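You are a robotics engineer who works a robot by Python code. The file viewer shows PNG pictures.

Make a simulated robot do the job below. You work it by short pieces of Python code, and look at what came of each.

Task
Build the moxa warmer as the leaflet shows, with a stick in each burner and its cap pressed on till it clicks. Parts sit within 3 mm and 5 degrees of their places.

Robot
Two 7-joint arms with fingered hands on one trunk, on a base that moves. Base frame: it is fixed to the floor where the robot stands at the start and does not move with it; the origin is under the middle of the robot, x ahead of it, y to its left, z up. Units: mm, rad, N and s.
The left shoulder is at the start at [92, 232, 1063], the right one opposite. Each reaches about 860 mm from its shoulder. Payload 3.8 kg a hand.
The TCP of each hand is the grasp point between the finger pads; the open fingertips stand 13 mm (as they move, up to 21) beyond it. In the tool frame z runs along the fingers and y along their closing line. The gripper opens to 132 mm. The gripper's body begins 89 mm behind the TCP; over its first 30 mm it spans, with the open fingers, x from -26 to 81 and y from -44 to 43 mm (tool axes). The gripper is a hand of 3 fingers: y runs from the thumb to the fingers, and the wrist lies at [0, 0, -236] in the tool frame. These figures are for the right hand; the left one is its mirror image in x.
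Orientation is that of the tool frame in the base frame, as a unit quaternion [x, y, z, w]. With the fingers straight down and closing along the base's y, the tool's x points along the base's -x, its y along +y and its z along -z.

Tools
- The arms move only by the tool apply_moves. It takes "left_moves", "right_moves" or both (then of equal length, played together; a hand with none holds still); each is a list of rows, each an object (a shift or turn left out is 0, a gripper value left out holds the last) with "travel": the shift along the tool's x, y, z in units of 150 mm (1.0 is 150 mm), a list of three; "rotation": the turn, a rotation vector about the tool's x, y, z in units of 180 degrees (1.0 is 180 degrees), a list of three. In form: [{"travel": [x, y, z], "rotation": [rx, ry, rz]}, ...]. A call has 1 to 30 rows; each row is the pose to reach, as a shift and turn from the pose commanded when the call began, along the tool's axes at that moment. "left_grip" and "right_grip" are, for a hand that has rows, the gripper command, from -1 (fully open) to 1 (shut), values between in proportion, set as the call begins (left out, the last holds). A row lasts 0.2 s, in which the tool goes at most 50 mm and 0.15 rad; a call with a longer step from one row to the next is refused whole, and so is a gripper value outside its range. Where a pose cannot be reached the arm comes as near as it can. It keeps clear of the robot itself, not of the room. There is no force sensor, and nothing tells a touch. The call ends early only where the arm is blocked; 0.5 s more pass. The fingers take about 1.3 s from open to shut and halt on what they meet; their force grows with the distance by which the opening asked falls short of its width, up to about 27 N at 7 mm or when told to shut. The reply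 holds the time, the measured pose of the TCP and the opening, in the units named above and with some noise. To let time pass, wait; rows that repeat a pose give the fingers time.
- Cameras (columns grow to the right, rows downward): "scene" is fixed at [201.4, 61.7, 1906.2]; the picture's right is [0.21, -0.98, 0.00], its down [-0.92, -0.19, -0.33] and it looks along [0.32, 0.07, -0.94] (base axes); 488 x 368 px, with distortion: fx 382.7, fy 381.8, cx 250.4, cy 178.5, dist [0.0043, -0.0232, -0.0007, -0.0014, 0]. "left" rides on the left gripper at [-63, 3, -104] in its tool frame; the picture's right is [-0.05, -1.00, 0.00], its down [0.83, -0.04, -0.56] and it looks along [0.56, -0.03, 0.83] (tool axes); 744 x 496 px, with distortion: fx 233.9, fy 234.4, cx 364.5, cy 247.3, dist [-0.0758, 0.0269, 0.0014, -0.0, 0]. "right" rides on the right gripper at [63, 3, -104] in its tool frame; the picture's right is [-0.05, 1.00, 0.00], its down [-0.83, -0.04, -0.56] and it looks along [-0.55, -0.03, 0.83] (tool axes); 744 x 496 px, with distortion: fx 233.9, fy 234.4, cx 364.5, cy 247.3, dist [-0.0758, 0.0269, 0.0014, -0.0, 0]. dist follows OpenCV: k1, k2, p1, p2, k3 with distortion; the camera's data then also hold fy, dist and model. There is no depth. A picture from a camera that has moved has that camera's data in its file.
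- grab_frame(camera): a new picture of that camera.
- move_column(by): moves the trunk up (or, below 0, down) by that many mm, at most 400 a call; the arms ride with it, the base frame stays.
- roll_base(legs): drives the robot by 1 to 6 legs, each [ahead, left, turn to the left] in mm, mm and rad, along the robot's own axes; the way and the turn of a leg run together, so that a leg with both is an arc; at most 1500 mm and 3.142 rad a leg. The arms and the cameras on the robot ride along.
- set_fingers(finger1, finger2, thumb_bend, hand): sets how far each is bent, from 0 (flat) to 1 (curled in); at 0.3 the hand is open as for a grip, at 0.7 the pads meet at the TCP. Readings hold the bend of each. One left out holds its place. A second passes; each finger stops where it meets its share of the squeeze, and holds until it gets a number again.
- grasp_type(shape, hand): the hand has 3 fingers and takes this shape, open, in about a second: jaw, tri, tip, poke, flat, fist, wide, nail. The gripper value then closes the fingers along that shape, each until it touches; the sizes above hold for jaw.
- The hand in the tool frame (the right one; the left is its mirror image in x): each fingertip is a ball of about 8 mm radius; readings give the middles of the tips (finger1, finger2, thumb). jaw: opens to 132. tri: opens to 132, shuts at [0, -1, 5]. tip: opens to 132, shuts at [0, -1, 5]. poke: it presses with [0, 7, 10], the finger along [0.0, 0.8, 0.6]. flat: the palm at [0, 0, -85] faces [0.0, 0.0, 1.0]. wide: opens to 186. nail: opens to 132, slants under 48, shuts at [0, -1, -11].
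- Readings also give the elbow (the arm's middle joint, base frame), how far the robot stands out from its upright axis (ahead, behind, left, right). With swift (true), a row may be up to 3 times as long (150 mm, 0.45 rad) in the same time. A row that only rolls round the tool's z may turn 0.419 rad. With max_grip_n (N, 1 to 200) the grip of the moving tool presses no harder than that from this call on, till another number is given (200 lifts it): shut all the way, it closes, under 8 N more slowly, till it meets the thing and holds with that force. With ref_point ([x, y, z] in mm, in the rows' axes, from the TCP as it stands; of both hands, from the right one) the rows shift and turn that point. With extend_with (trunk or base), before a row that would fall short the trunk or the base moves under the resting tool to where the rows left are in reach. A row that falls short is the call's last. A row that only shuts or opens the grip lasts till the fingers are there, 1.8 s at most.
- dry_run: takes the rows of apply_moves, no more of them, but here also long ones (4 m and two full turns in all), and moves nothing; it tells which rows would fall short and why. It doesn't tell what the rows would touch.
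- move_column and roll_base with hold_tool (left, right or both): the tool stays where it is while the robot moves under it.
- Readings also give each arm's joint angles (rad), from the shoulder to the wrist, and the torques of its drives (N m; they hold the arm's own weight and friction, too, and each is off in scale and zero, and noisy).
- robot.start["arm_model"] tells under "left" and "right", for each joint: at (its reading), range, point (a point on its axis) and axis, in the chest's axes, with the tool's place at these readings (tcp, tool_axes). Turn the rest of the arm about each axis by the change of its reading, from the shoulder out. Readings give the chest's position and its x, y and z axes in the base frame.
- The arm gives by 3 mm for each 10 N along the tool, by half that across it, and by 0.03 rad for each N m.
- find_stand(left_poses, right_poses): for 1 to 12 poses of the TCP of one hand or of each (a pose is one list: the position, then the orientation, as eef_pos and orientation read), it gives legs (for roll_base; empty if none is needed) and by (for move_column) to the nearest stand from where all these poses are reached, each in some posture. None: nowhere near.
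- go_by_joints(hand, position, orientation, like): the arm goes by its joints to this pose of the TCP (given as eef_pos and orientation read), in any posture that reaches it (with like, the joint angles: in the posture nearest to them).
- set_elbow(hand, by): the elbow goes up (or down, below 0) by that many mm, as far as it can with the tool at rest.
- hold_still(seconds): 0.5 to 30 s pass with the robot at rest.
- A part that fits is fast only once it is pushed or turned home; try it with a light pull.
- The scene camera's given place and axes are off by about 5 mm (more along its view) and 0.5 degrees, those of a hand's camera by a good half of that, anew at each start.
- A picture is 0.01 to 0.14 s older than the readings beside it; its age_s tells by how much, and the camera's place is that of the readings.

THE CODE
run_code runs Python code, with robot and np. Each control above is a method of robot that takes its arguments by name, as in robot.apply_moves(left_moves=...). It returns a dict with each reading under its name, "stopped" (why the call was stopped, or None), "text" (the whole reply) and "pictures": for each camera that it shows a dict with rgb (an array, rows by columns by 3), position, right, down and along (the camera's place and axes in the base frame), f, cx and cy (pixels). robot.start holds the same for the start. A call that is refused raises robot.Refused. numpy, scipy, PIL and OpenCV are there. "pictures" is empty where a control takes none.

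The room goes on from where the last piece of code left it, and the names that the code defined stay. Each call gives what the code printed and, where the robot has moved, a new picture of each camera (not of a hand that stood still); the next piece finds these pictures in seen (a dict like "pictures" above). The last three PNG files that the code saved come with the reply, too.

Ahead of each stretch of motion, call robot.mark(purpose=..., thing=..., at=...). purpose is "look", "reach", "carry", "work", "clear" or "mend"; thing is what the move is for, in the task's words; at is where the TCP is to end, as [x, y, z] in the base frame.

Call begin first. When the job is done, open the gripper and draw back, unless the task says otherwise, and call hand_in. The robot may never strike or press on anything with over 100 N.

Request:
begin()

```text
The code runs in /workdir/runs/start0.
time: 0.0
left_eef_pos: [521.9, 294.7, 1099.8]
left_orientation: [-0.002, 1.0, 0.0, 0.001]
left_grip_width: 131.9
left_shape: jaw
left_bend: [0.3, 0.3, 0.3]
left_fingertips: [[-11.4, 73.4, 4.9], [12.1, 74.5, 4.9], [0.1, -75.8, 4.2]]
left_joint angles: [2.447, 1.344, -1.332, 1.403, -1.206, 2.011, -0.883]
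left_joint torques: [13.31, 0.17, 5.44, -1.26, 0.01, -0.08, 0.05]
left_elbow: [299.6, 442.3, 1202.1]
right_eef_pos: [346.4, -136.9, 1029.3]
right_orientation: [0.0, 1.0, 0.001, 0.001]
right_grip_width: 132.2
right_shape: jaw
right_bend: [0.3, 0.3, 0.3]
right_fingertips: [[12.5, 73.9, 4.6], [-12.0, 74.2, 5.1], [-0.4, -75.1, 3.7]]
right_joint angles: [2.061, 1.084, -0.677, 2.171, 2.131, -2.011, 0.162]
right_joint torques: [10.45, 2.92, 3.95, -2.52, 0.05, 0.05, 0.08]
right_elbow: [364.3, -401.2, 1125.1]
trunk travel left (down, up): [-350.0, 132.0]
robot x, y, heading: [1.1, -0.8, -0.002]
stands out: [608.0, 280.0, 508.0, 474.0]
chest position: [46.6, 0.6, 1048.5]
chest axes: [[0.874, 0.0, -0.4859], [0.0, 1.0, 0.0], [0.4859, 0.0, 0.874]]
at 0 s; pictures: scene, right, left
```

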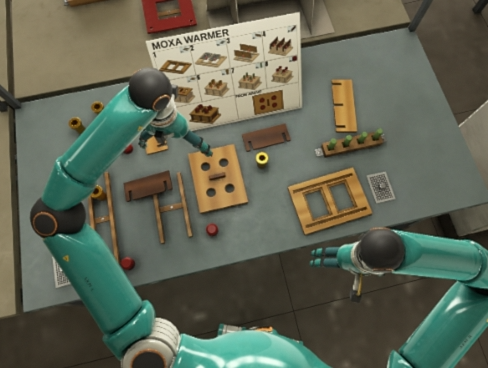

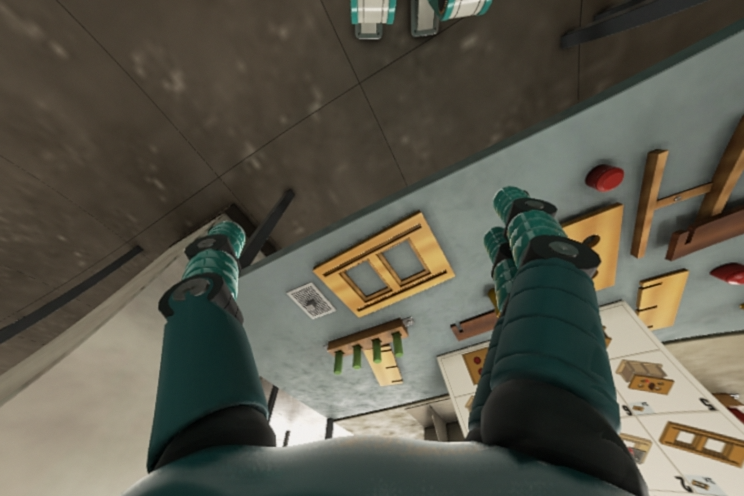

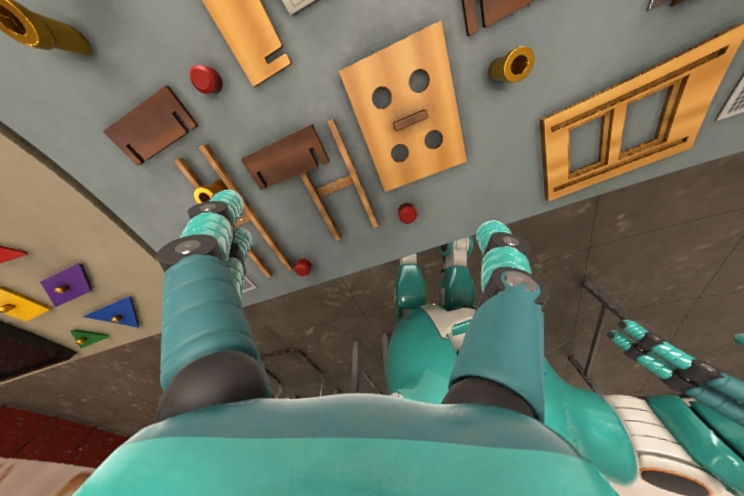

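```python
from PIL import Image
import cv2, json
print(robot.start.keys())
for k,v in robot.start.items():
    if k not in('pictures','text'): print(k,v)
P=robot.start['pictures']
for c in P:
    print(c,{k:v for k,v in P[c].items() if k!='rgb'})
im=Image.fromarray(P['scene']['rgb'])
im.resize((488*3,368*3),Image.LANCZOS).save('s.png')
im.crop((135,5,315,135)).resize((180*7,130*7),Image.LANCZOS).save('leaf.png')
```

```text
dict_keys(['stopped', 'text', 'time', 'left_eef_pos', 'left_orientation', 'left_grip_width', 'left_shape', 'left_bend', 'left_fingertips', 'left_joint angles', 'left_joint torques', 'left_elbow', 'right_eef_pos', 'right_orientation', 'right_grip_width', 'right_shape', 'right_bend', 'right_fingertips', 'right_joint angles', 'right_joint torques', 'right_elbow', 'trunk travel left (down, up)', 'robot x, y, heading', 'stands out', 'chest position', 'chest axes', 'pictures', 'arm_model'])
stopped None
time 0.0
left_eef_pos [521.9, 294.7, 1099.8]
left_orientation [-0.002, 1.0, 0.0, 0.001]
left_grip_width 131.9
left_shape jaw
left_bend [0.3, 0.3, 0.3]
left_fingertips [[-11.4, 73.4, 4.9], [12.1, 74.5, 4.9], [0.1, -75.8, 4.2]]
left_joint angles [2.447, 1.344, -1.332, 1.403, -1.206, 2.011, -0.883]
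left_joint torques [13.31, 0.17, 5.44, -1.26, 0.01, -0.08, 0.05]
left_elbow [299.6, 442.3, 1202.1]
right_eef_pos [346.4, -136.9, 1029.3]
right_orientation [0.0, 1.0, 0.001, 0.001]
right_grip_width 132.2
right_shape jaw
right_bend [0.3, 0.3, 0.3]
right_fingertips [[12.5, 73.9, 4.6], [-12.0, 74.2, 5.1], [-0.4, -75.1, 3.7]]
right_joint angles [2.061, 1.084, -0.677, 2.171, 2.131, -2.011, 0.162]
right_joint torques [10.45, 2.92, 3.95, -2.52, 0.05, 0.05, 0.08]
right_elbow [364.3, -401.2, 1125.1]
trunk travel left (down, up) [-350.0, 132.0]
robot x, y, heading [1.1, -0.8, -0.002]
stands out [608.0, 280.0, 508.0, 474.0]
chest position [46.6, 0.6, 1048.5]
chest axes [[0.874, 0.0, -0.4859], [0.0, 1.0, 0.0], [0.4859, 0.0, 0.874]]
arm_model {'left': {'at': [2.44695, 1.34355, -1.33169, 1.4029, -1.20585, 2.00992, -0.88226], 'range': [[-1.15192, 2.96706], [-0.40143, 2.56563], [-2.56563, 2.56563], [0.03491, 2.51327], [-2.86234, 2.86234], [-2.00713, 2.00713], [-3.00197, 3.00197]], 'point': [[20.0, 173.9, 0.0], [33.1, 232.2, 34.5], [64.2, 301.1, 94.9], [147.4, 440.8, 254.1], [193.5, 410.4, 337.1], [275.3, 294.3, 481.3], [302.1, 294.3, 433.2]], 'axis': [[0.0, -0.9553, -0.2955], [-0.7683, -0.1892, 0.6115], [-0.322, -0.7114, -0.6247], [0.8775, 0.0234, -0.479], [-0.4042, 0.5737, -0.7124], [0.5543, 0.7732, 0.3082], [-0.4867, 0.0007, 0.8736]], 'slides': [False, False, False, False, False, False, False], 'tcp': [390.4, 294.1, 274.8], 'tool_axes': [[-0.8736, -0.0016, -0.4867], [-0.001, 1.0, -0.0013], [0.4867, -0.0007, -0.8736]]}, 'right': {'at': [2.06141, 1.08385, -0.67666, 2.17136, 2.13035, -2.0101, 0.16179], 'range': [[-1.15192, 2.96706], [-0.40143, 2.56563], [-2.56563, 2.56563], [0.03491, 2.51327], [-2.86234, 2.86234], [-2.00713, 2.00713], [-3.00197, 3.00197]], 'point': [[20.0, -173.9, 0.0], [38.0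, -234.0, 28.7], [98.4, -289.7, 79.7], [240.1, -399.3, 220.2], [223.8, -316.8, 273.7], [156.1, -136.0, 334.5], [182.9, -136.0, 286.4]], 'axis': [[0.0, -0.9553, 0.2955], [0.4712, -0.2606, -0.8426], [0.6247, -0.5758, 0.5275], [-0.7806, -0.441, 0.443], [-0.3344, 0.8934, 0.3001], [0.8619, 0.1611, 0.4809], [0.4873, -0.0003, -0.8732]], 'slides': [False, False, False, False, False, False, False], 'tcp': [271.3, -136.1, 128.1], 'tool_axes': [[-0.8732, 0.0, -0.4873], [0.0001, 1.0, -0.0002], [0.4873, -0.0003, -0.8732]]}}
scene {'position': array([ 201.4,   61.7, 1906.2]), 'right': array([ 0.2051, -0.9788,  0.    ]), 'down': array([-0.9245, -0.1937, -0.3283]), 'along': array([ 0.3213,  0.0673, -0.9446]), 'f': 382.7, 'cx': 250.4, 'cy': 178.5, 'fy': 381.8, 'dist': array([ 0.0043, -0.0232, -0.0007, -0.0014,  0.    ]), 'model': 'radial', 'age_s': 0.027}
right {'position': array([ 282.1, -132.4, 1132.7]), 'right': array([ 0.0519,  0.9987, -0.001 ]), 'down': array([ 0.8293, -0.0425,  0.5571]), 'along': array([ 0.5564, -0.0297, -0.8304]), 'f': 233.9, 'cx': 364.5, 'cy': 247.3, 'fy': 234.4, 'dist': array([-0.0758,  0.0269,  0.0014, -0.    ,  0.    ]), 'model': 'radial', 'age_s': 0.044}
left {'position': array([ 583. ,  298.7, 1204.4]), 'right': array([ 0.0538, -0.9986,  0.0033]), 'down': array([-0.8316, -0.0429,  0.5538]), 'along': array([-0.5529, -0.0326, -0.8326]), 'f': 233.9, 'cx': 364.5, 'cy': 247.3, 'fy': 234.4, 'dist': array([-0.0758,  0.0269,  0.0014, -0.    ,  0.    ]), 'model': 'radial', 'age_s': 0.03}
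at 0 s; pictures: s.png, leaf.png
```

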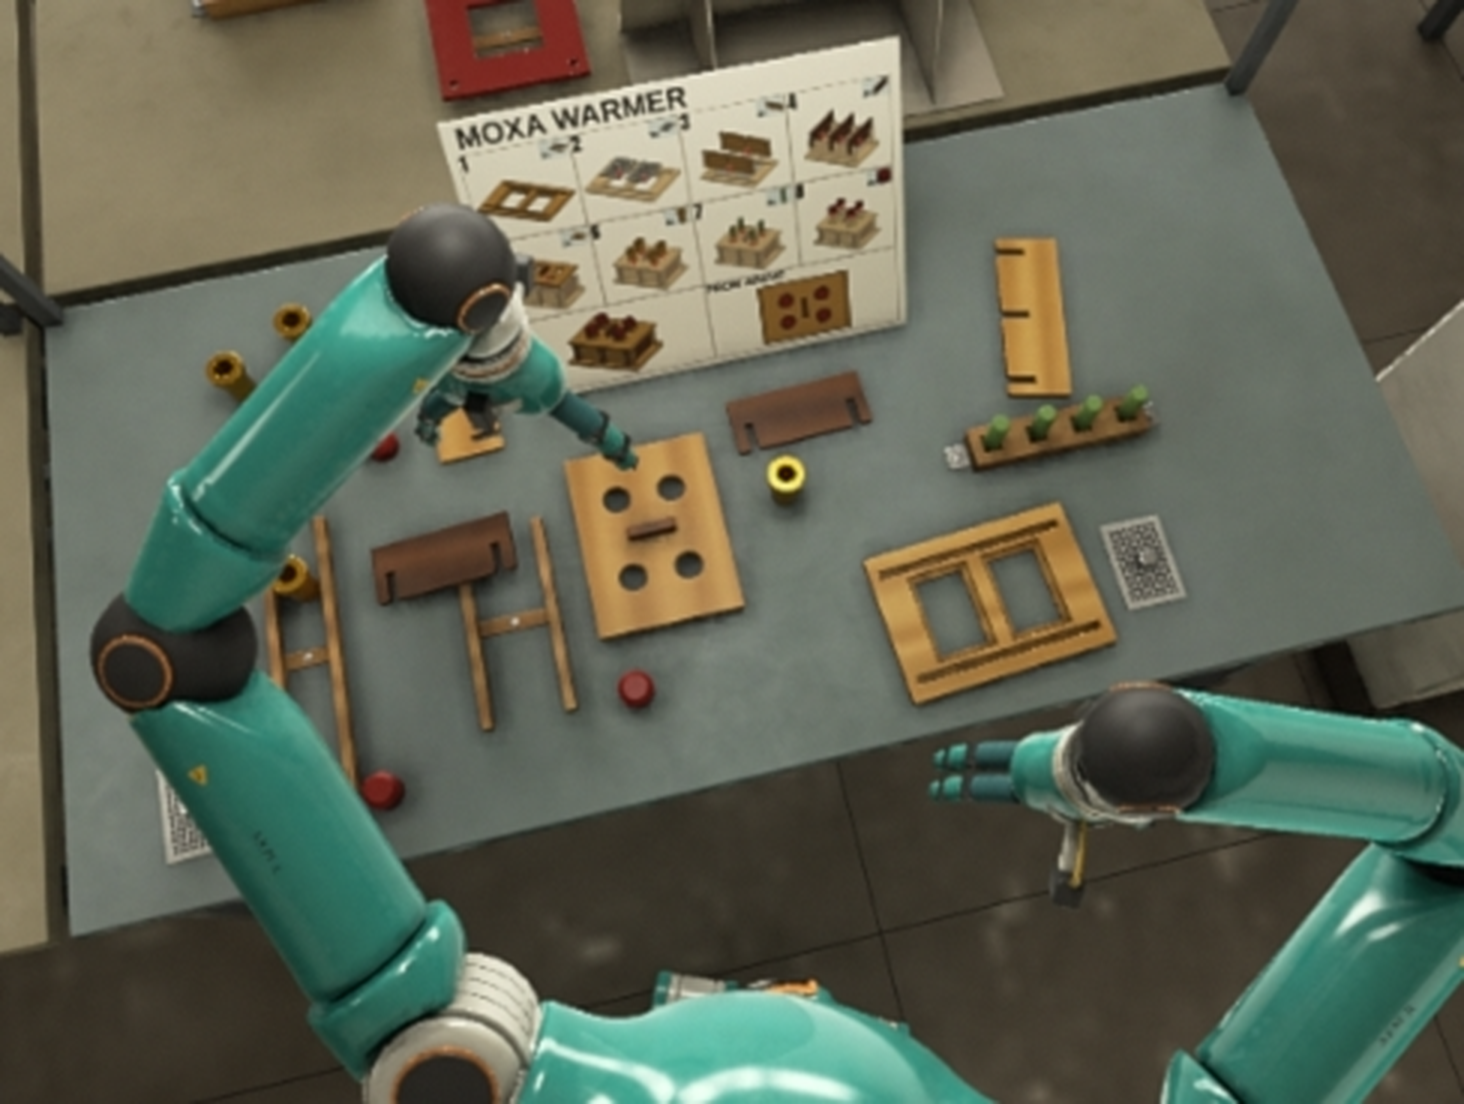

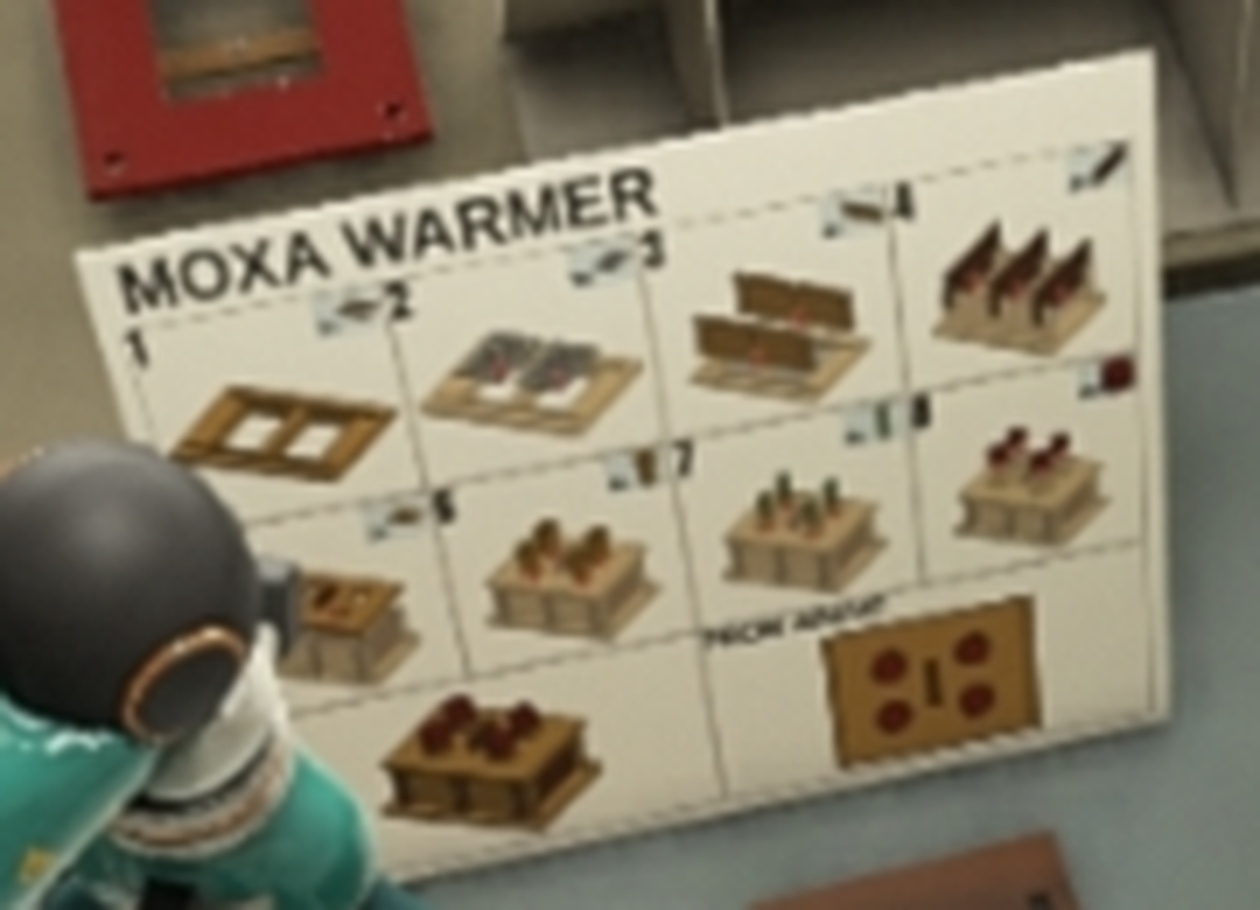

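```python
def grab(c,n=4):
    fr=[robot.grab_frame(camera=c)['pictures'][c] for _ in range(n)]
    d=dict(fr[-1]); d['rgb']=np.mean([f['rgb'].astype(np.float32) for f in fr],0).round().astype(np.uint8)
    for k in('position','right','down','along'):
        d[k]=np.mean([f[k] for f in fr],0)
    return d
def crop(p,box,s,name,grid=0):
    im=Image.fromarray(p['rgb']).crop(box)
    im=im.resize((int(im.width*s),int(im.height*s)),Image.BICUBIC)
    if grid:
        from PIL import ImageDraw
        d=ImageDraw.Draw(im)
        for x in range((box[0]//grid+1)*grid,box[2],grid):
            X=(x-box[0]+.5)*s; d.line([(X,0),(X,8)],fill=(255,255,0)); d.text((X+2,8),str(x),fill=(255,255,0))
        for y in range((box[1]//grid+1)*grid,box[3],grid):
            Y=(y-box[1]+.5)*s; d.line([(0,Y),(8,Y)],fill=(255,255,0)); d.text((10,Y-4),str(y),fill=(255,255,0))
    im.save(name)
S0=grab('scene',6);L0=grab('left',6);R0=grab('right',6)
crop(L0,(0,0,400,310),3.5,'a.png',20)
crop(L0,(330,0,744,260),3.5,'b.png',20)
crop(R0,(260,130,744,496),3,'c.png',20)
```

```text
at 0 s; pictures: a.png, b.png, c.png
```

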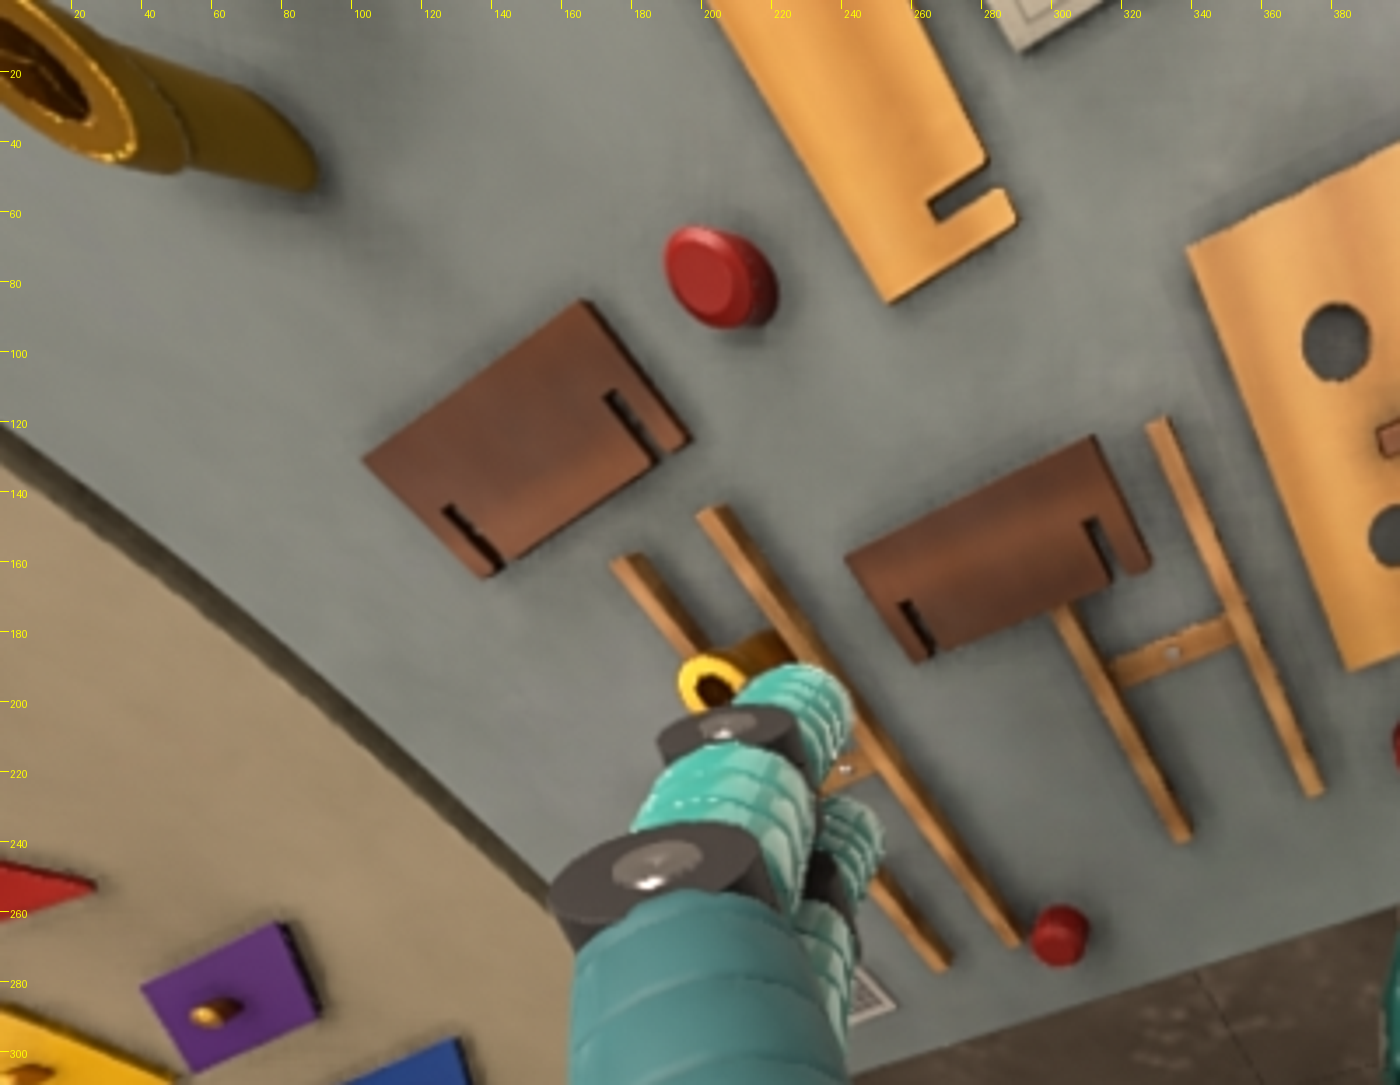

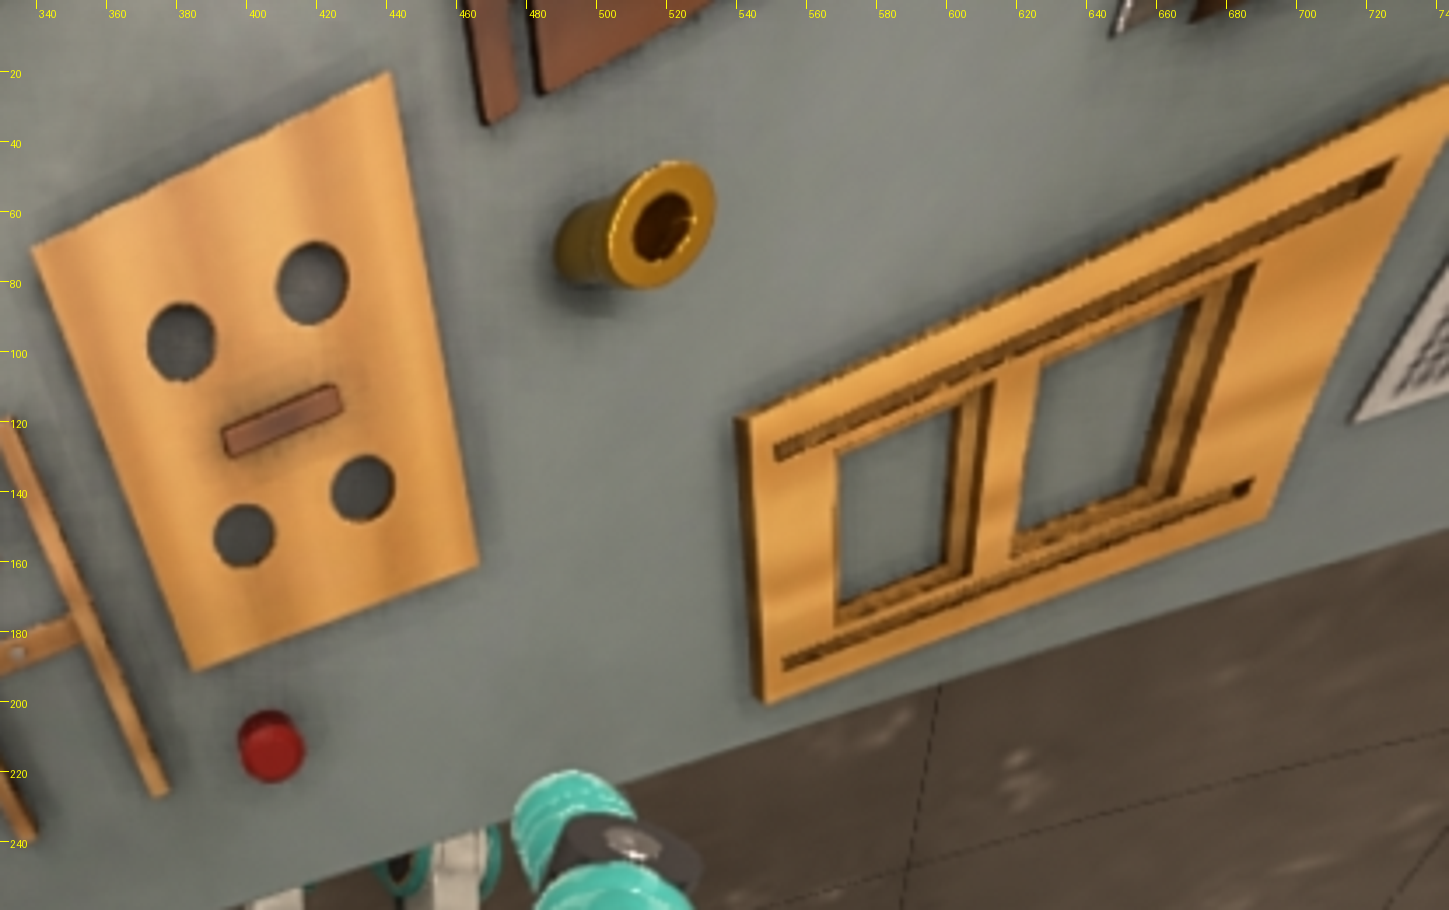

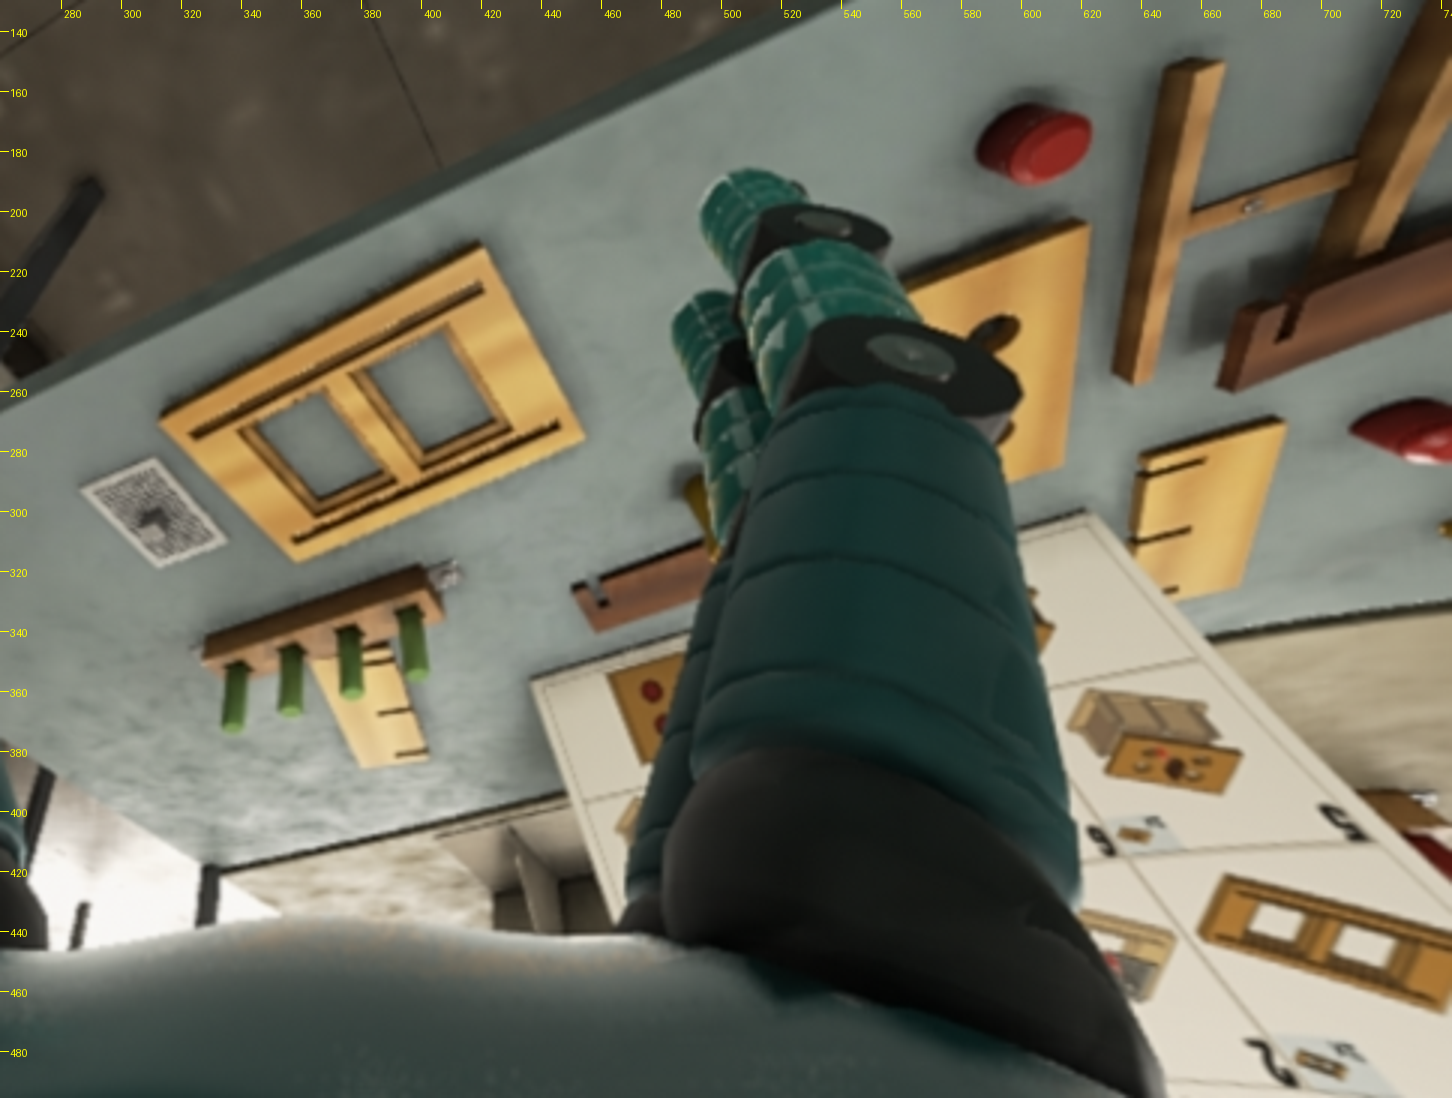

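```python
from scipy.spatial.transform import Rotation as Rot
def Kof(p): return np.array([[p['f'],0,p['cx']],[0,p['fy'],p['cy']],[0,0,1.]])
def Rof(p):
    M=np.array([p['right'],p['down'],p['along']],float).T
    U,_,Vt=np.linalg.svd(M); return U@Vt
def ray(p,uv):
    u=cv2.undistortPointsIter(np.array(uv,float).reshape(-1,1,2),Kof(p),np.array(p['dist']),None,None,(3,100,1e-9)).reshape(-1,2)
    d=np.c_[u,np.ones(len(u))]@Rof(p).T
    d/=np.linalg.norm(d,axis=1)[:,None]
    return d if np.ndim(uv)>1 else d[0]
def onz(p,uv,z):
    d=ray(p,uv); o=np.array(p['position'])
    t=(z-o[2])/d[...,2]
    return o+d*np.asarray(t)[...,None]
def proj(p,X):
    X=np.array(X,float); c=(X.reshape(-1,3)-p['position'])@Rof(p)
    x=c[:,0]/c[:,2];y=c[:,1]/c[:,2];k1,k2,p1,p2,k3=p['dist'];r2=x*x+y*y
    g=1+k1*r2+k2*r2*r2+k3*r2**3
    xd=x*g+2*p1*x*y+p2*(r2+2*x*x);yd=y*g+p1*(r2+2*y*y)+2*p2*x*y
    uv=np.c_[p['f']*xd+p['cx'],p['fy']*yd+p['cy']]
    uv[c[:,2]<=1]=-1e4
    return uv.reshape(X.shape[:-1]+(2,))
def tri(*obs):
    A=np.zeros((3,3));b=np.zeros(3);L=[]
    for p,uv in obs:
        d=ray(p,uv);M=np.eye(3)-np.outer(d,d);A+=M;b+=M@p['position'];L.append((M,p['position']))
    X=np.linalg.solve(A,b)
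    return X.round(1),[round(float(np.linalg.norm(M@(X-o))),1) for M,o in L]
def top(p,z,xr,yr,s,name=None,grid=20):
    # picture: up=+x, left=+y
    xs=xr[1]-np.arange(int((xr[1]-xr[0])*s))/s; ys=yr[1]-np.arange(int((yr[1]-yr[0])*s))/s
    X,Y=np.meshgrid(xs,ys,indexing='ij')
    uv=proj(p,np.stack([X,Y,np.full_like(X,z)],-1)).astype(np.float32)
    im=cv2.remap(p['rgb'],uv[...,0],uv[...,1],cv2.INTER_CUBIC)
    if name:
        from PIL import ImageDraw
        I=Image.fromarray(im);d=ImageDraw.Draw(I)
        for x in range(int(xr[0]//grid+1)*grid,int(xr[1]),grid):
            v=(xr[1]-x)*s;d.text((2,v-5),str(x),fill=(255,255,0))
            for y in range(int(yr[0]//grid+1)*grid,int(yr[1]),grid):
                u=(yr[1]-y)*s;d.line([(u-2,v),(u+2,v)],fill=(0,255,255));d.line([(u,v-2),(u,v+2)],fill=(0,255,255))
        for y in range(int(yr[0]//grid+1)*grid,int(yr[1]),grid):
            d.text(((yr[1]-y)*s-10,2),str(y),fill=(255,255,0))
        I.save(name)
    return im
def b2(u,v): return (330+u/3.5-.5,v/3.5-.5)
def a2(u,v): return (u/3.5-.5,v/3.5-.5)
def c2(u,v): return (260+u/3-.5,130+v/3-.5)
def s2(u,v): return (u/3-.5,v/3-.5)
print('base near left',tri((L0,b2(765,703)),(R0,c2(481,248)),(S0,s2(917,702))))
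print('base far left',tri((L0,b2(748,418)),(R0,c2(585,438)),(S0,s2(864,560))))
print('base near right',tri((L0,b2(1268,518)),(R0,c2(160,421)),(S0,s2(1116,641))))
print('lid near left',tri((L0,b2(194,671)),(R0,c2(1088,226)),(S0,s2(602,637))))
print('lid far left',tri((L0,b2(31,249)),(R0,c2(1063,466)),(S0,s2(565,462))))
print('mesh corner',tri((L0,b2(1352,423)),(R0,c2(229,541)),(S0,s2(1101,522))))
print('long wall',tri((L0,a2(888,302)),(R0,c2(1286,423)),(S0,s2(441,462))))
print('rack end',tri((L0,a2(1314,795)),(R0,c2(1208,66)),(S0,s2(571,710))))
print('cap',tri((L0,b2(271,752)),(R0,c2(1050,145)),(S0,s2(635,688))))
```

```text
base near left (array([442.1, -53.5, 805.4]), [1.8, 2.3, 3.4])
base far left (array([573.2,  21.4, 807. ]), [2.4, 2.6, 4.1])
base near right (array([ 542.6, -235.5,  809.8]), [2.1, 3.1, 4.1])
lid near left (array([440.5, 258.3, 812.2]), [4.4, 2.4, 4.4])
lid far left (array([611.8, 340.3, 812.7]), [5.4, 2.3, 5.6])
mesh corner (array([ 606.2, -191.3,  855.6]), [28.9, 11.1, 34.4])
long wall (array([589.6, 468.6, 800.6]), [7.2, 2.0, 6.5])
rack end (array([365.8, 270.2, 806.5]), [4.9, 2.2, 4.8])
cap (array([397.6, 214.1, 813.1]), [5.5, 3.5, 4.9])
at 0 s; pictures: none, as the robot has not moved
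```

```python
top(S0,805,(200,1050),(-500,850),1.1,'a.png',50)
top(L0,805,(200,800),(-300,850),1.3,'b.png',50)
top(R0,805,(300,1000),(-450,550),1.4,'c.png',50)
```

```text
at 0 s; pictures: a.png, b.png, c.png
```

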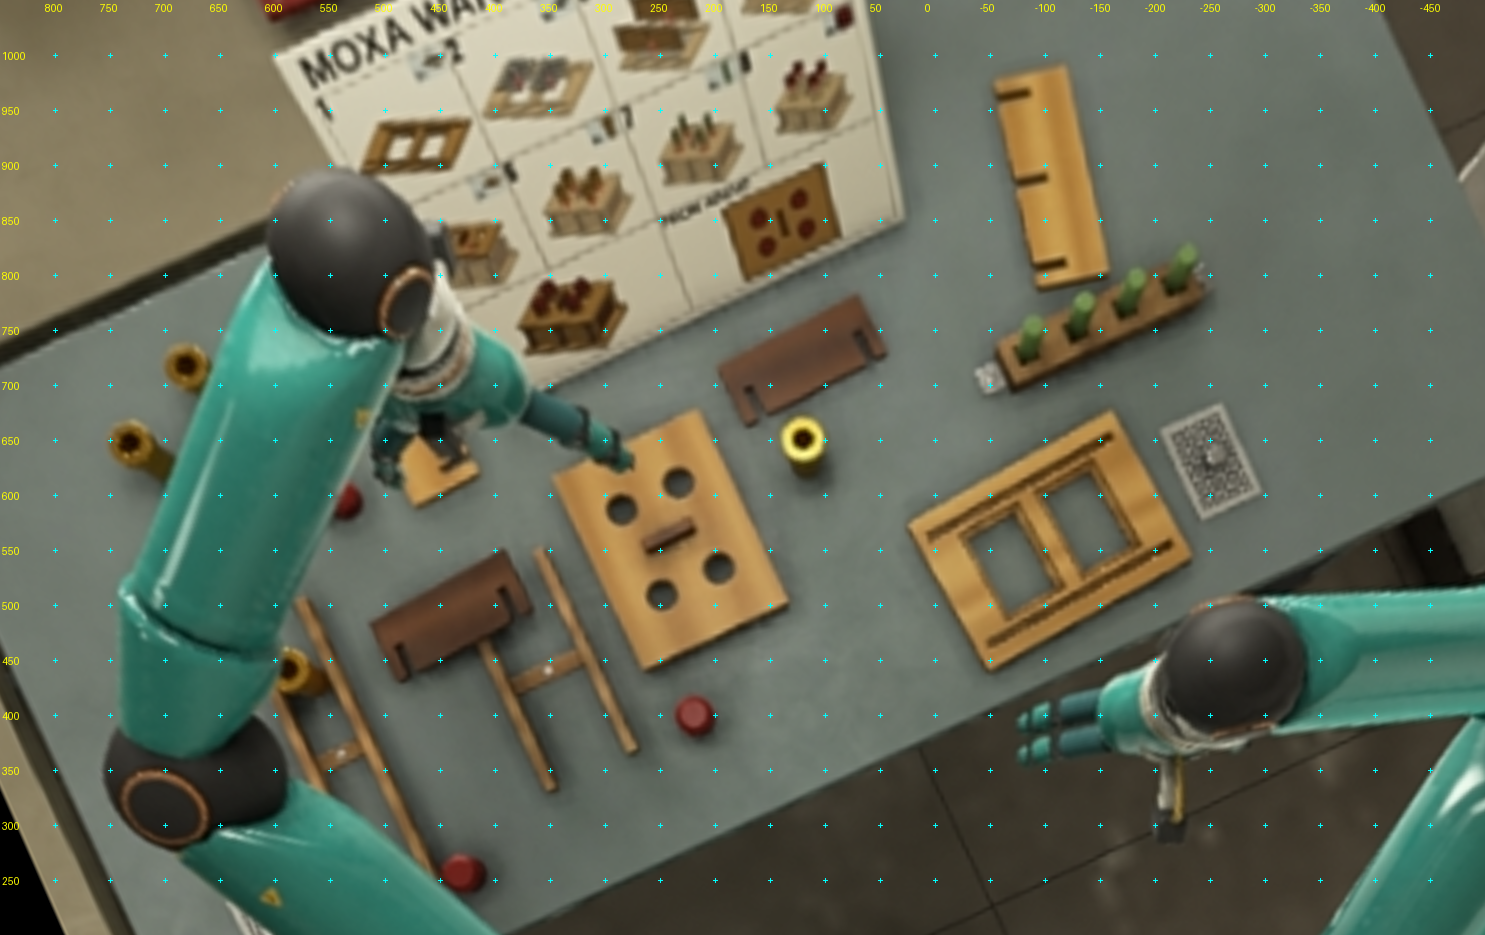

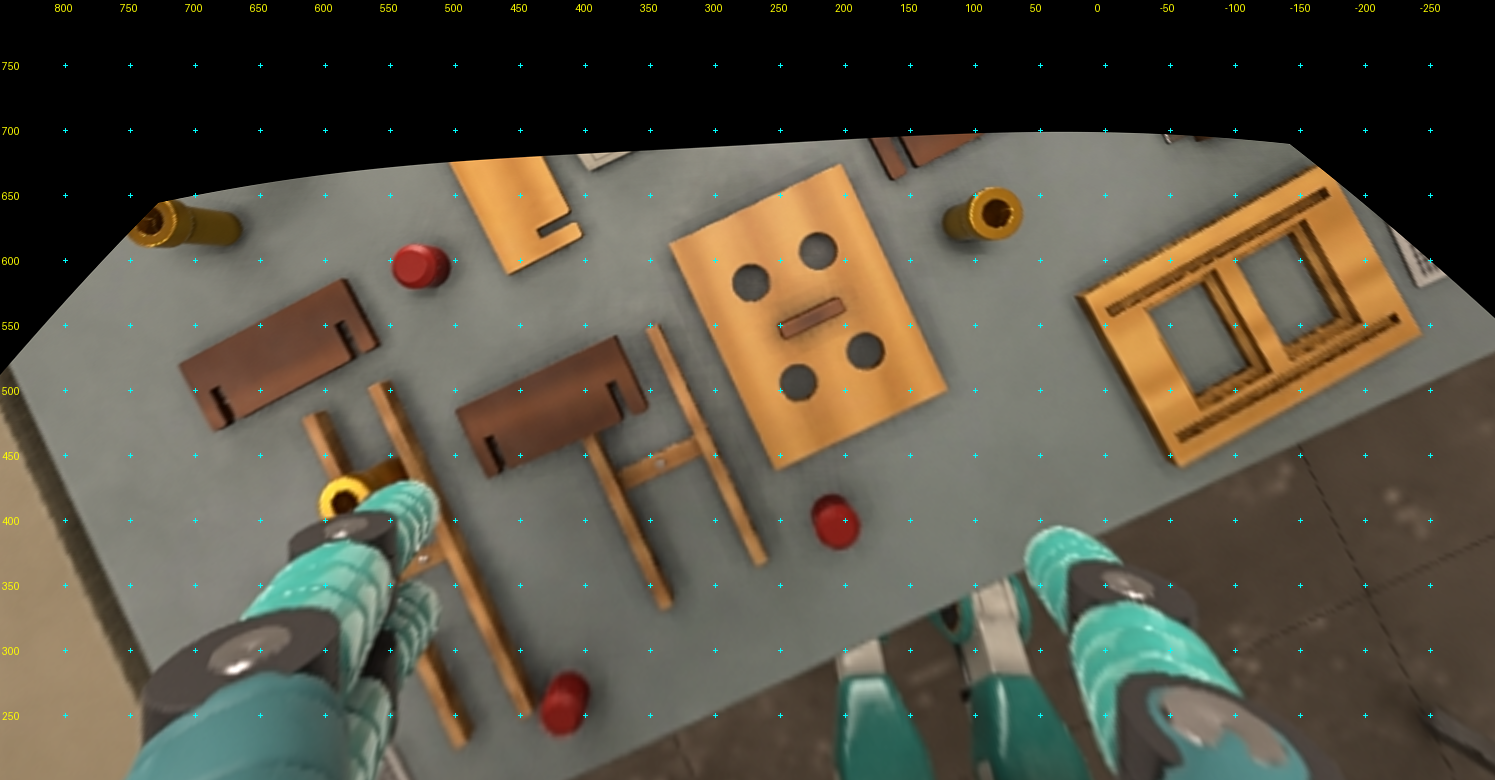

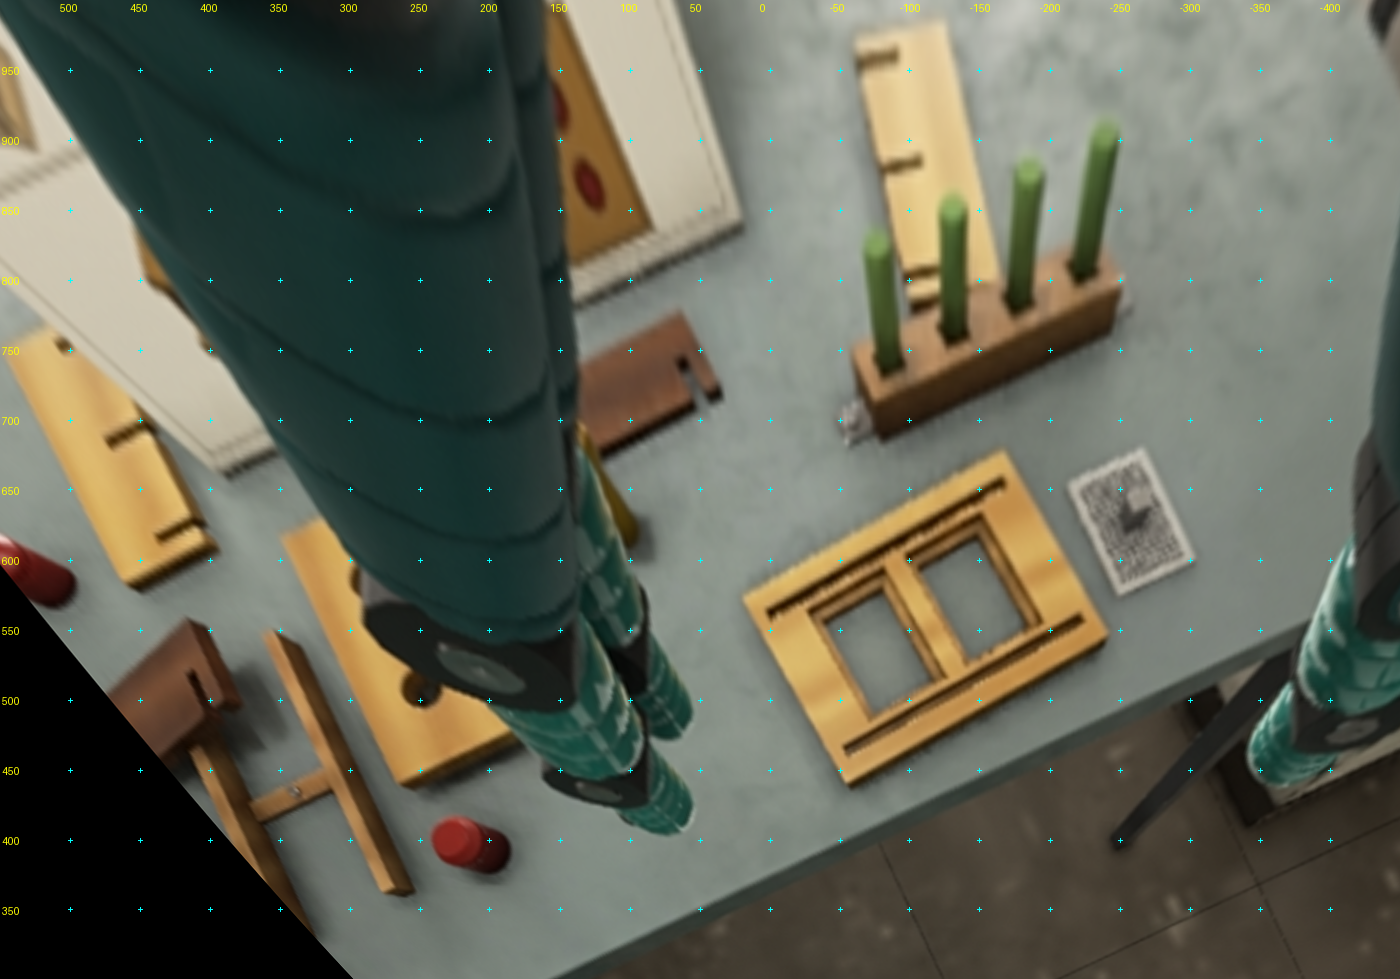

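```python
crop(L0,(300,200,744,496),3.2,'a.png',20)
print(onz(L0,(410,262),100),onz(L0,(457,250),100),onz(R0,(370,38),50),onz(R0,(425,36),50))
def Rz(deg): return Rot.from_euler('z',deg,degrees=True).as_matrix()
RD=np.array([[-1,0,0],[0,1,0],[0,0,-1.]])
def down(yaw): return Rz(yaw)@RD
def pose(p,R): return [float(x) for x in p]+[float(x) for x in Rot.from_matrix(R).as_quat()]
for nm,kw in dict(
  wallR=dict(right_poses=[pose((888,-108,810),down(10))]),
  burn=dict(left_poses=[pose((690,640,860),down(25))]),
  both=dict(left_poses=[pose((690,640,860),down(25)),pose((557,-108,900),down(25))]),
  both2=dict(left_poses=[pose((690,640,860),down(25)),pose((170,590,810),down(25)),pose((557,-108,900),down(25))],right_poses=[pose((888,-108,810),down(10)),pose((557,-108,830),down(25))]),
  ).items():
    r=robot.find_stand(**kw); print(nm,r['text'])
crop(R0,(280,0,744,140),3,'b.png',20)
```

```text
[-240.78704495  -20.06008631  100.        ] [-141.04720117 -280.31311062  100.        ] [ 104.76088854 -104.47514597   50.        ] [108.21233093  92.73227164  50.        ]
wallR legs: [[225.0, 0.0, 0.0], [0.0, 0.0, 0.524]]
by: 0.0
burn legs: [[150.0, 225.0, 0.0]]
by: 0.0
both legs: [[150.0, 150.0, 0.0], [0.0, 0.0, -0.524]]
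by: 0.0
both2 legs: [[300.0, 0.0, 0.0]]
by: 100.0
at 0 s; pictures: scene, a.png, b.png
```

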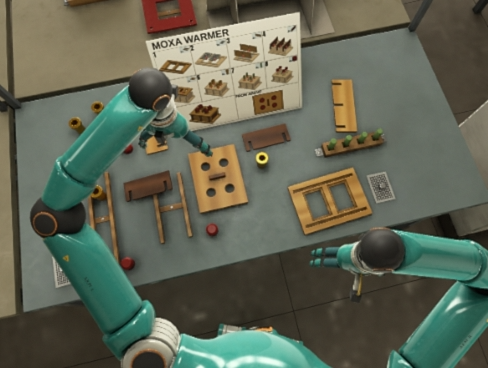

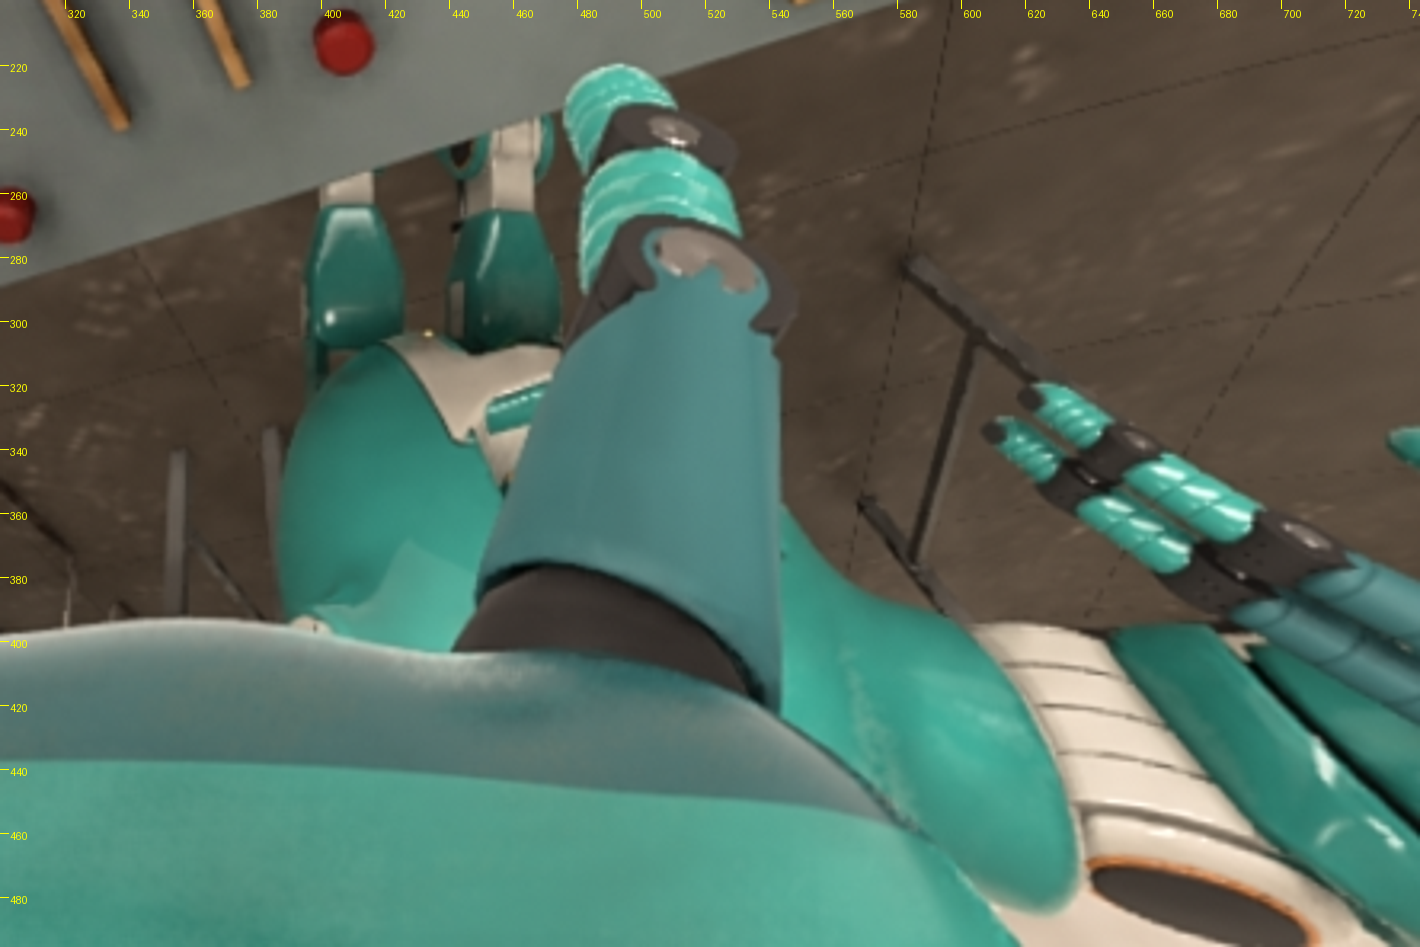

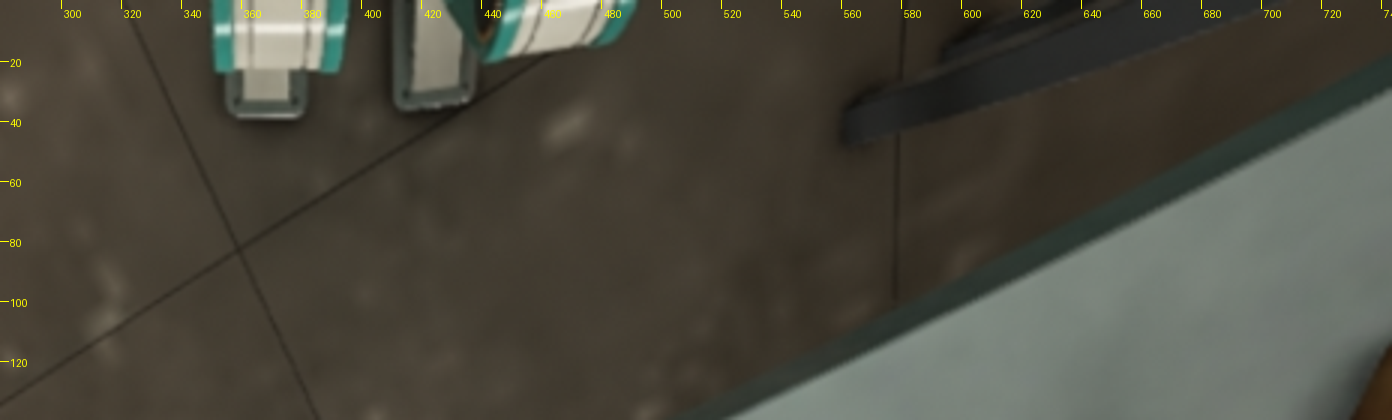

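```python
rs=[robot.grab_frame(camera='right') for _ in range(12)]
print(rs[0]['text']); print(rs[0].keys())
for r in rs: 
    p=r['pictures']['right']; print(r.get('time'),r.get('right_eef_pos'),r.get('right_orientation'),p['position'],p['along'],p['age_s'])
print(np.abs(rs[0]['pictures']['right']['rgb'].astype(float)-rs[1]['pictures']['right']['rgb']).mean())
print([m for m in dir(robot) if not m.startswith('_')])
r=robot.dry_run(right_moves=[{'travel':[-1.9,-0.75,1.3],'rotation':[0,0,-0.14]}]); print(r['text']); print(r.keys())
```

```text
taken
dict_keys(['stopped', 'text', 'taken', 'pictures'])
None None None [ 282.1 -132.4 1132.7] [ 0.5564 -0.0297 -0.8304] 0.044
None None None [ 282.1 -132.4 1132.7] [ 0.5564 -0.0297 -0.8304] 0.044
None None None [ 282.1 -132.4 1132.7] [ 0.5564 -0.0297 -0.8304] 0.044
None None None [ 282.1 -132.4 1132.7] [ 0.5564 -0.0297 -0.8304] 0.044
None None None [ 282.1 -132.4 1132.7] [ 0.5564 -0.0297 -0.8304] 0.044
None None None [ 282.1 -132.4 1132.7] [ 0.5564 -0.0297 -0.8304] 0.044
None None None [ 282.1 -132.4 1132.7] [ 0.5564 -0.0297 -0.8304] 0.044
None None None [ 282.1 -132.4 1132.7] [ 0.5564 -0.0297 -0.8304] 0.044
None None None [ 282.1 -132.4 1132.7] [ 0.5564 -0.0297 -0.8304] 0.044
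None None None [ 282.1 -132.4 1132.7] [ 0.5564 -0.0297 -0.8304] 0.044
None None None [ 282.1 -132.4 1132.7] [ 0.5564 -0.0297 -0.8304] 0.044
None None None [ 282.1 -132.4 1132.7] [ 0.5564 -0.0297 -0.8304] 0.044
7.096479723089375
['Refused', 'start']
every row is in reach
right fingertips at the last pose, as now bent (base frame): [[589.0, -187.0, 830.0], [611.0, -177.0, 830.0], [663.0, -316.0, 831.0]]
dict_keys(['stopped', 'text', 'every row is in reach', 'right fingertips at the last pose, as now bent (base frame)', 'pictures'])
at 0 s; pictures: scene
```

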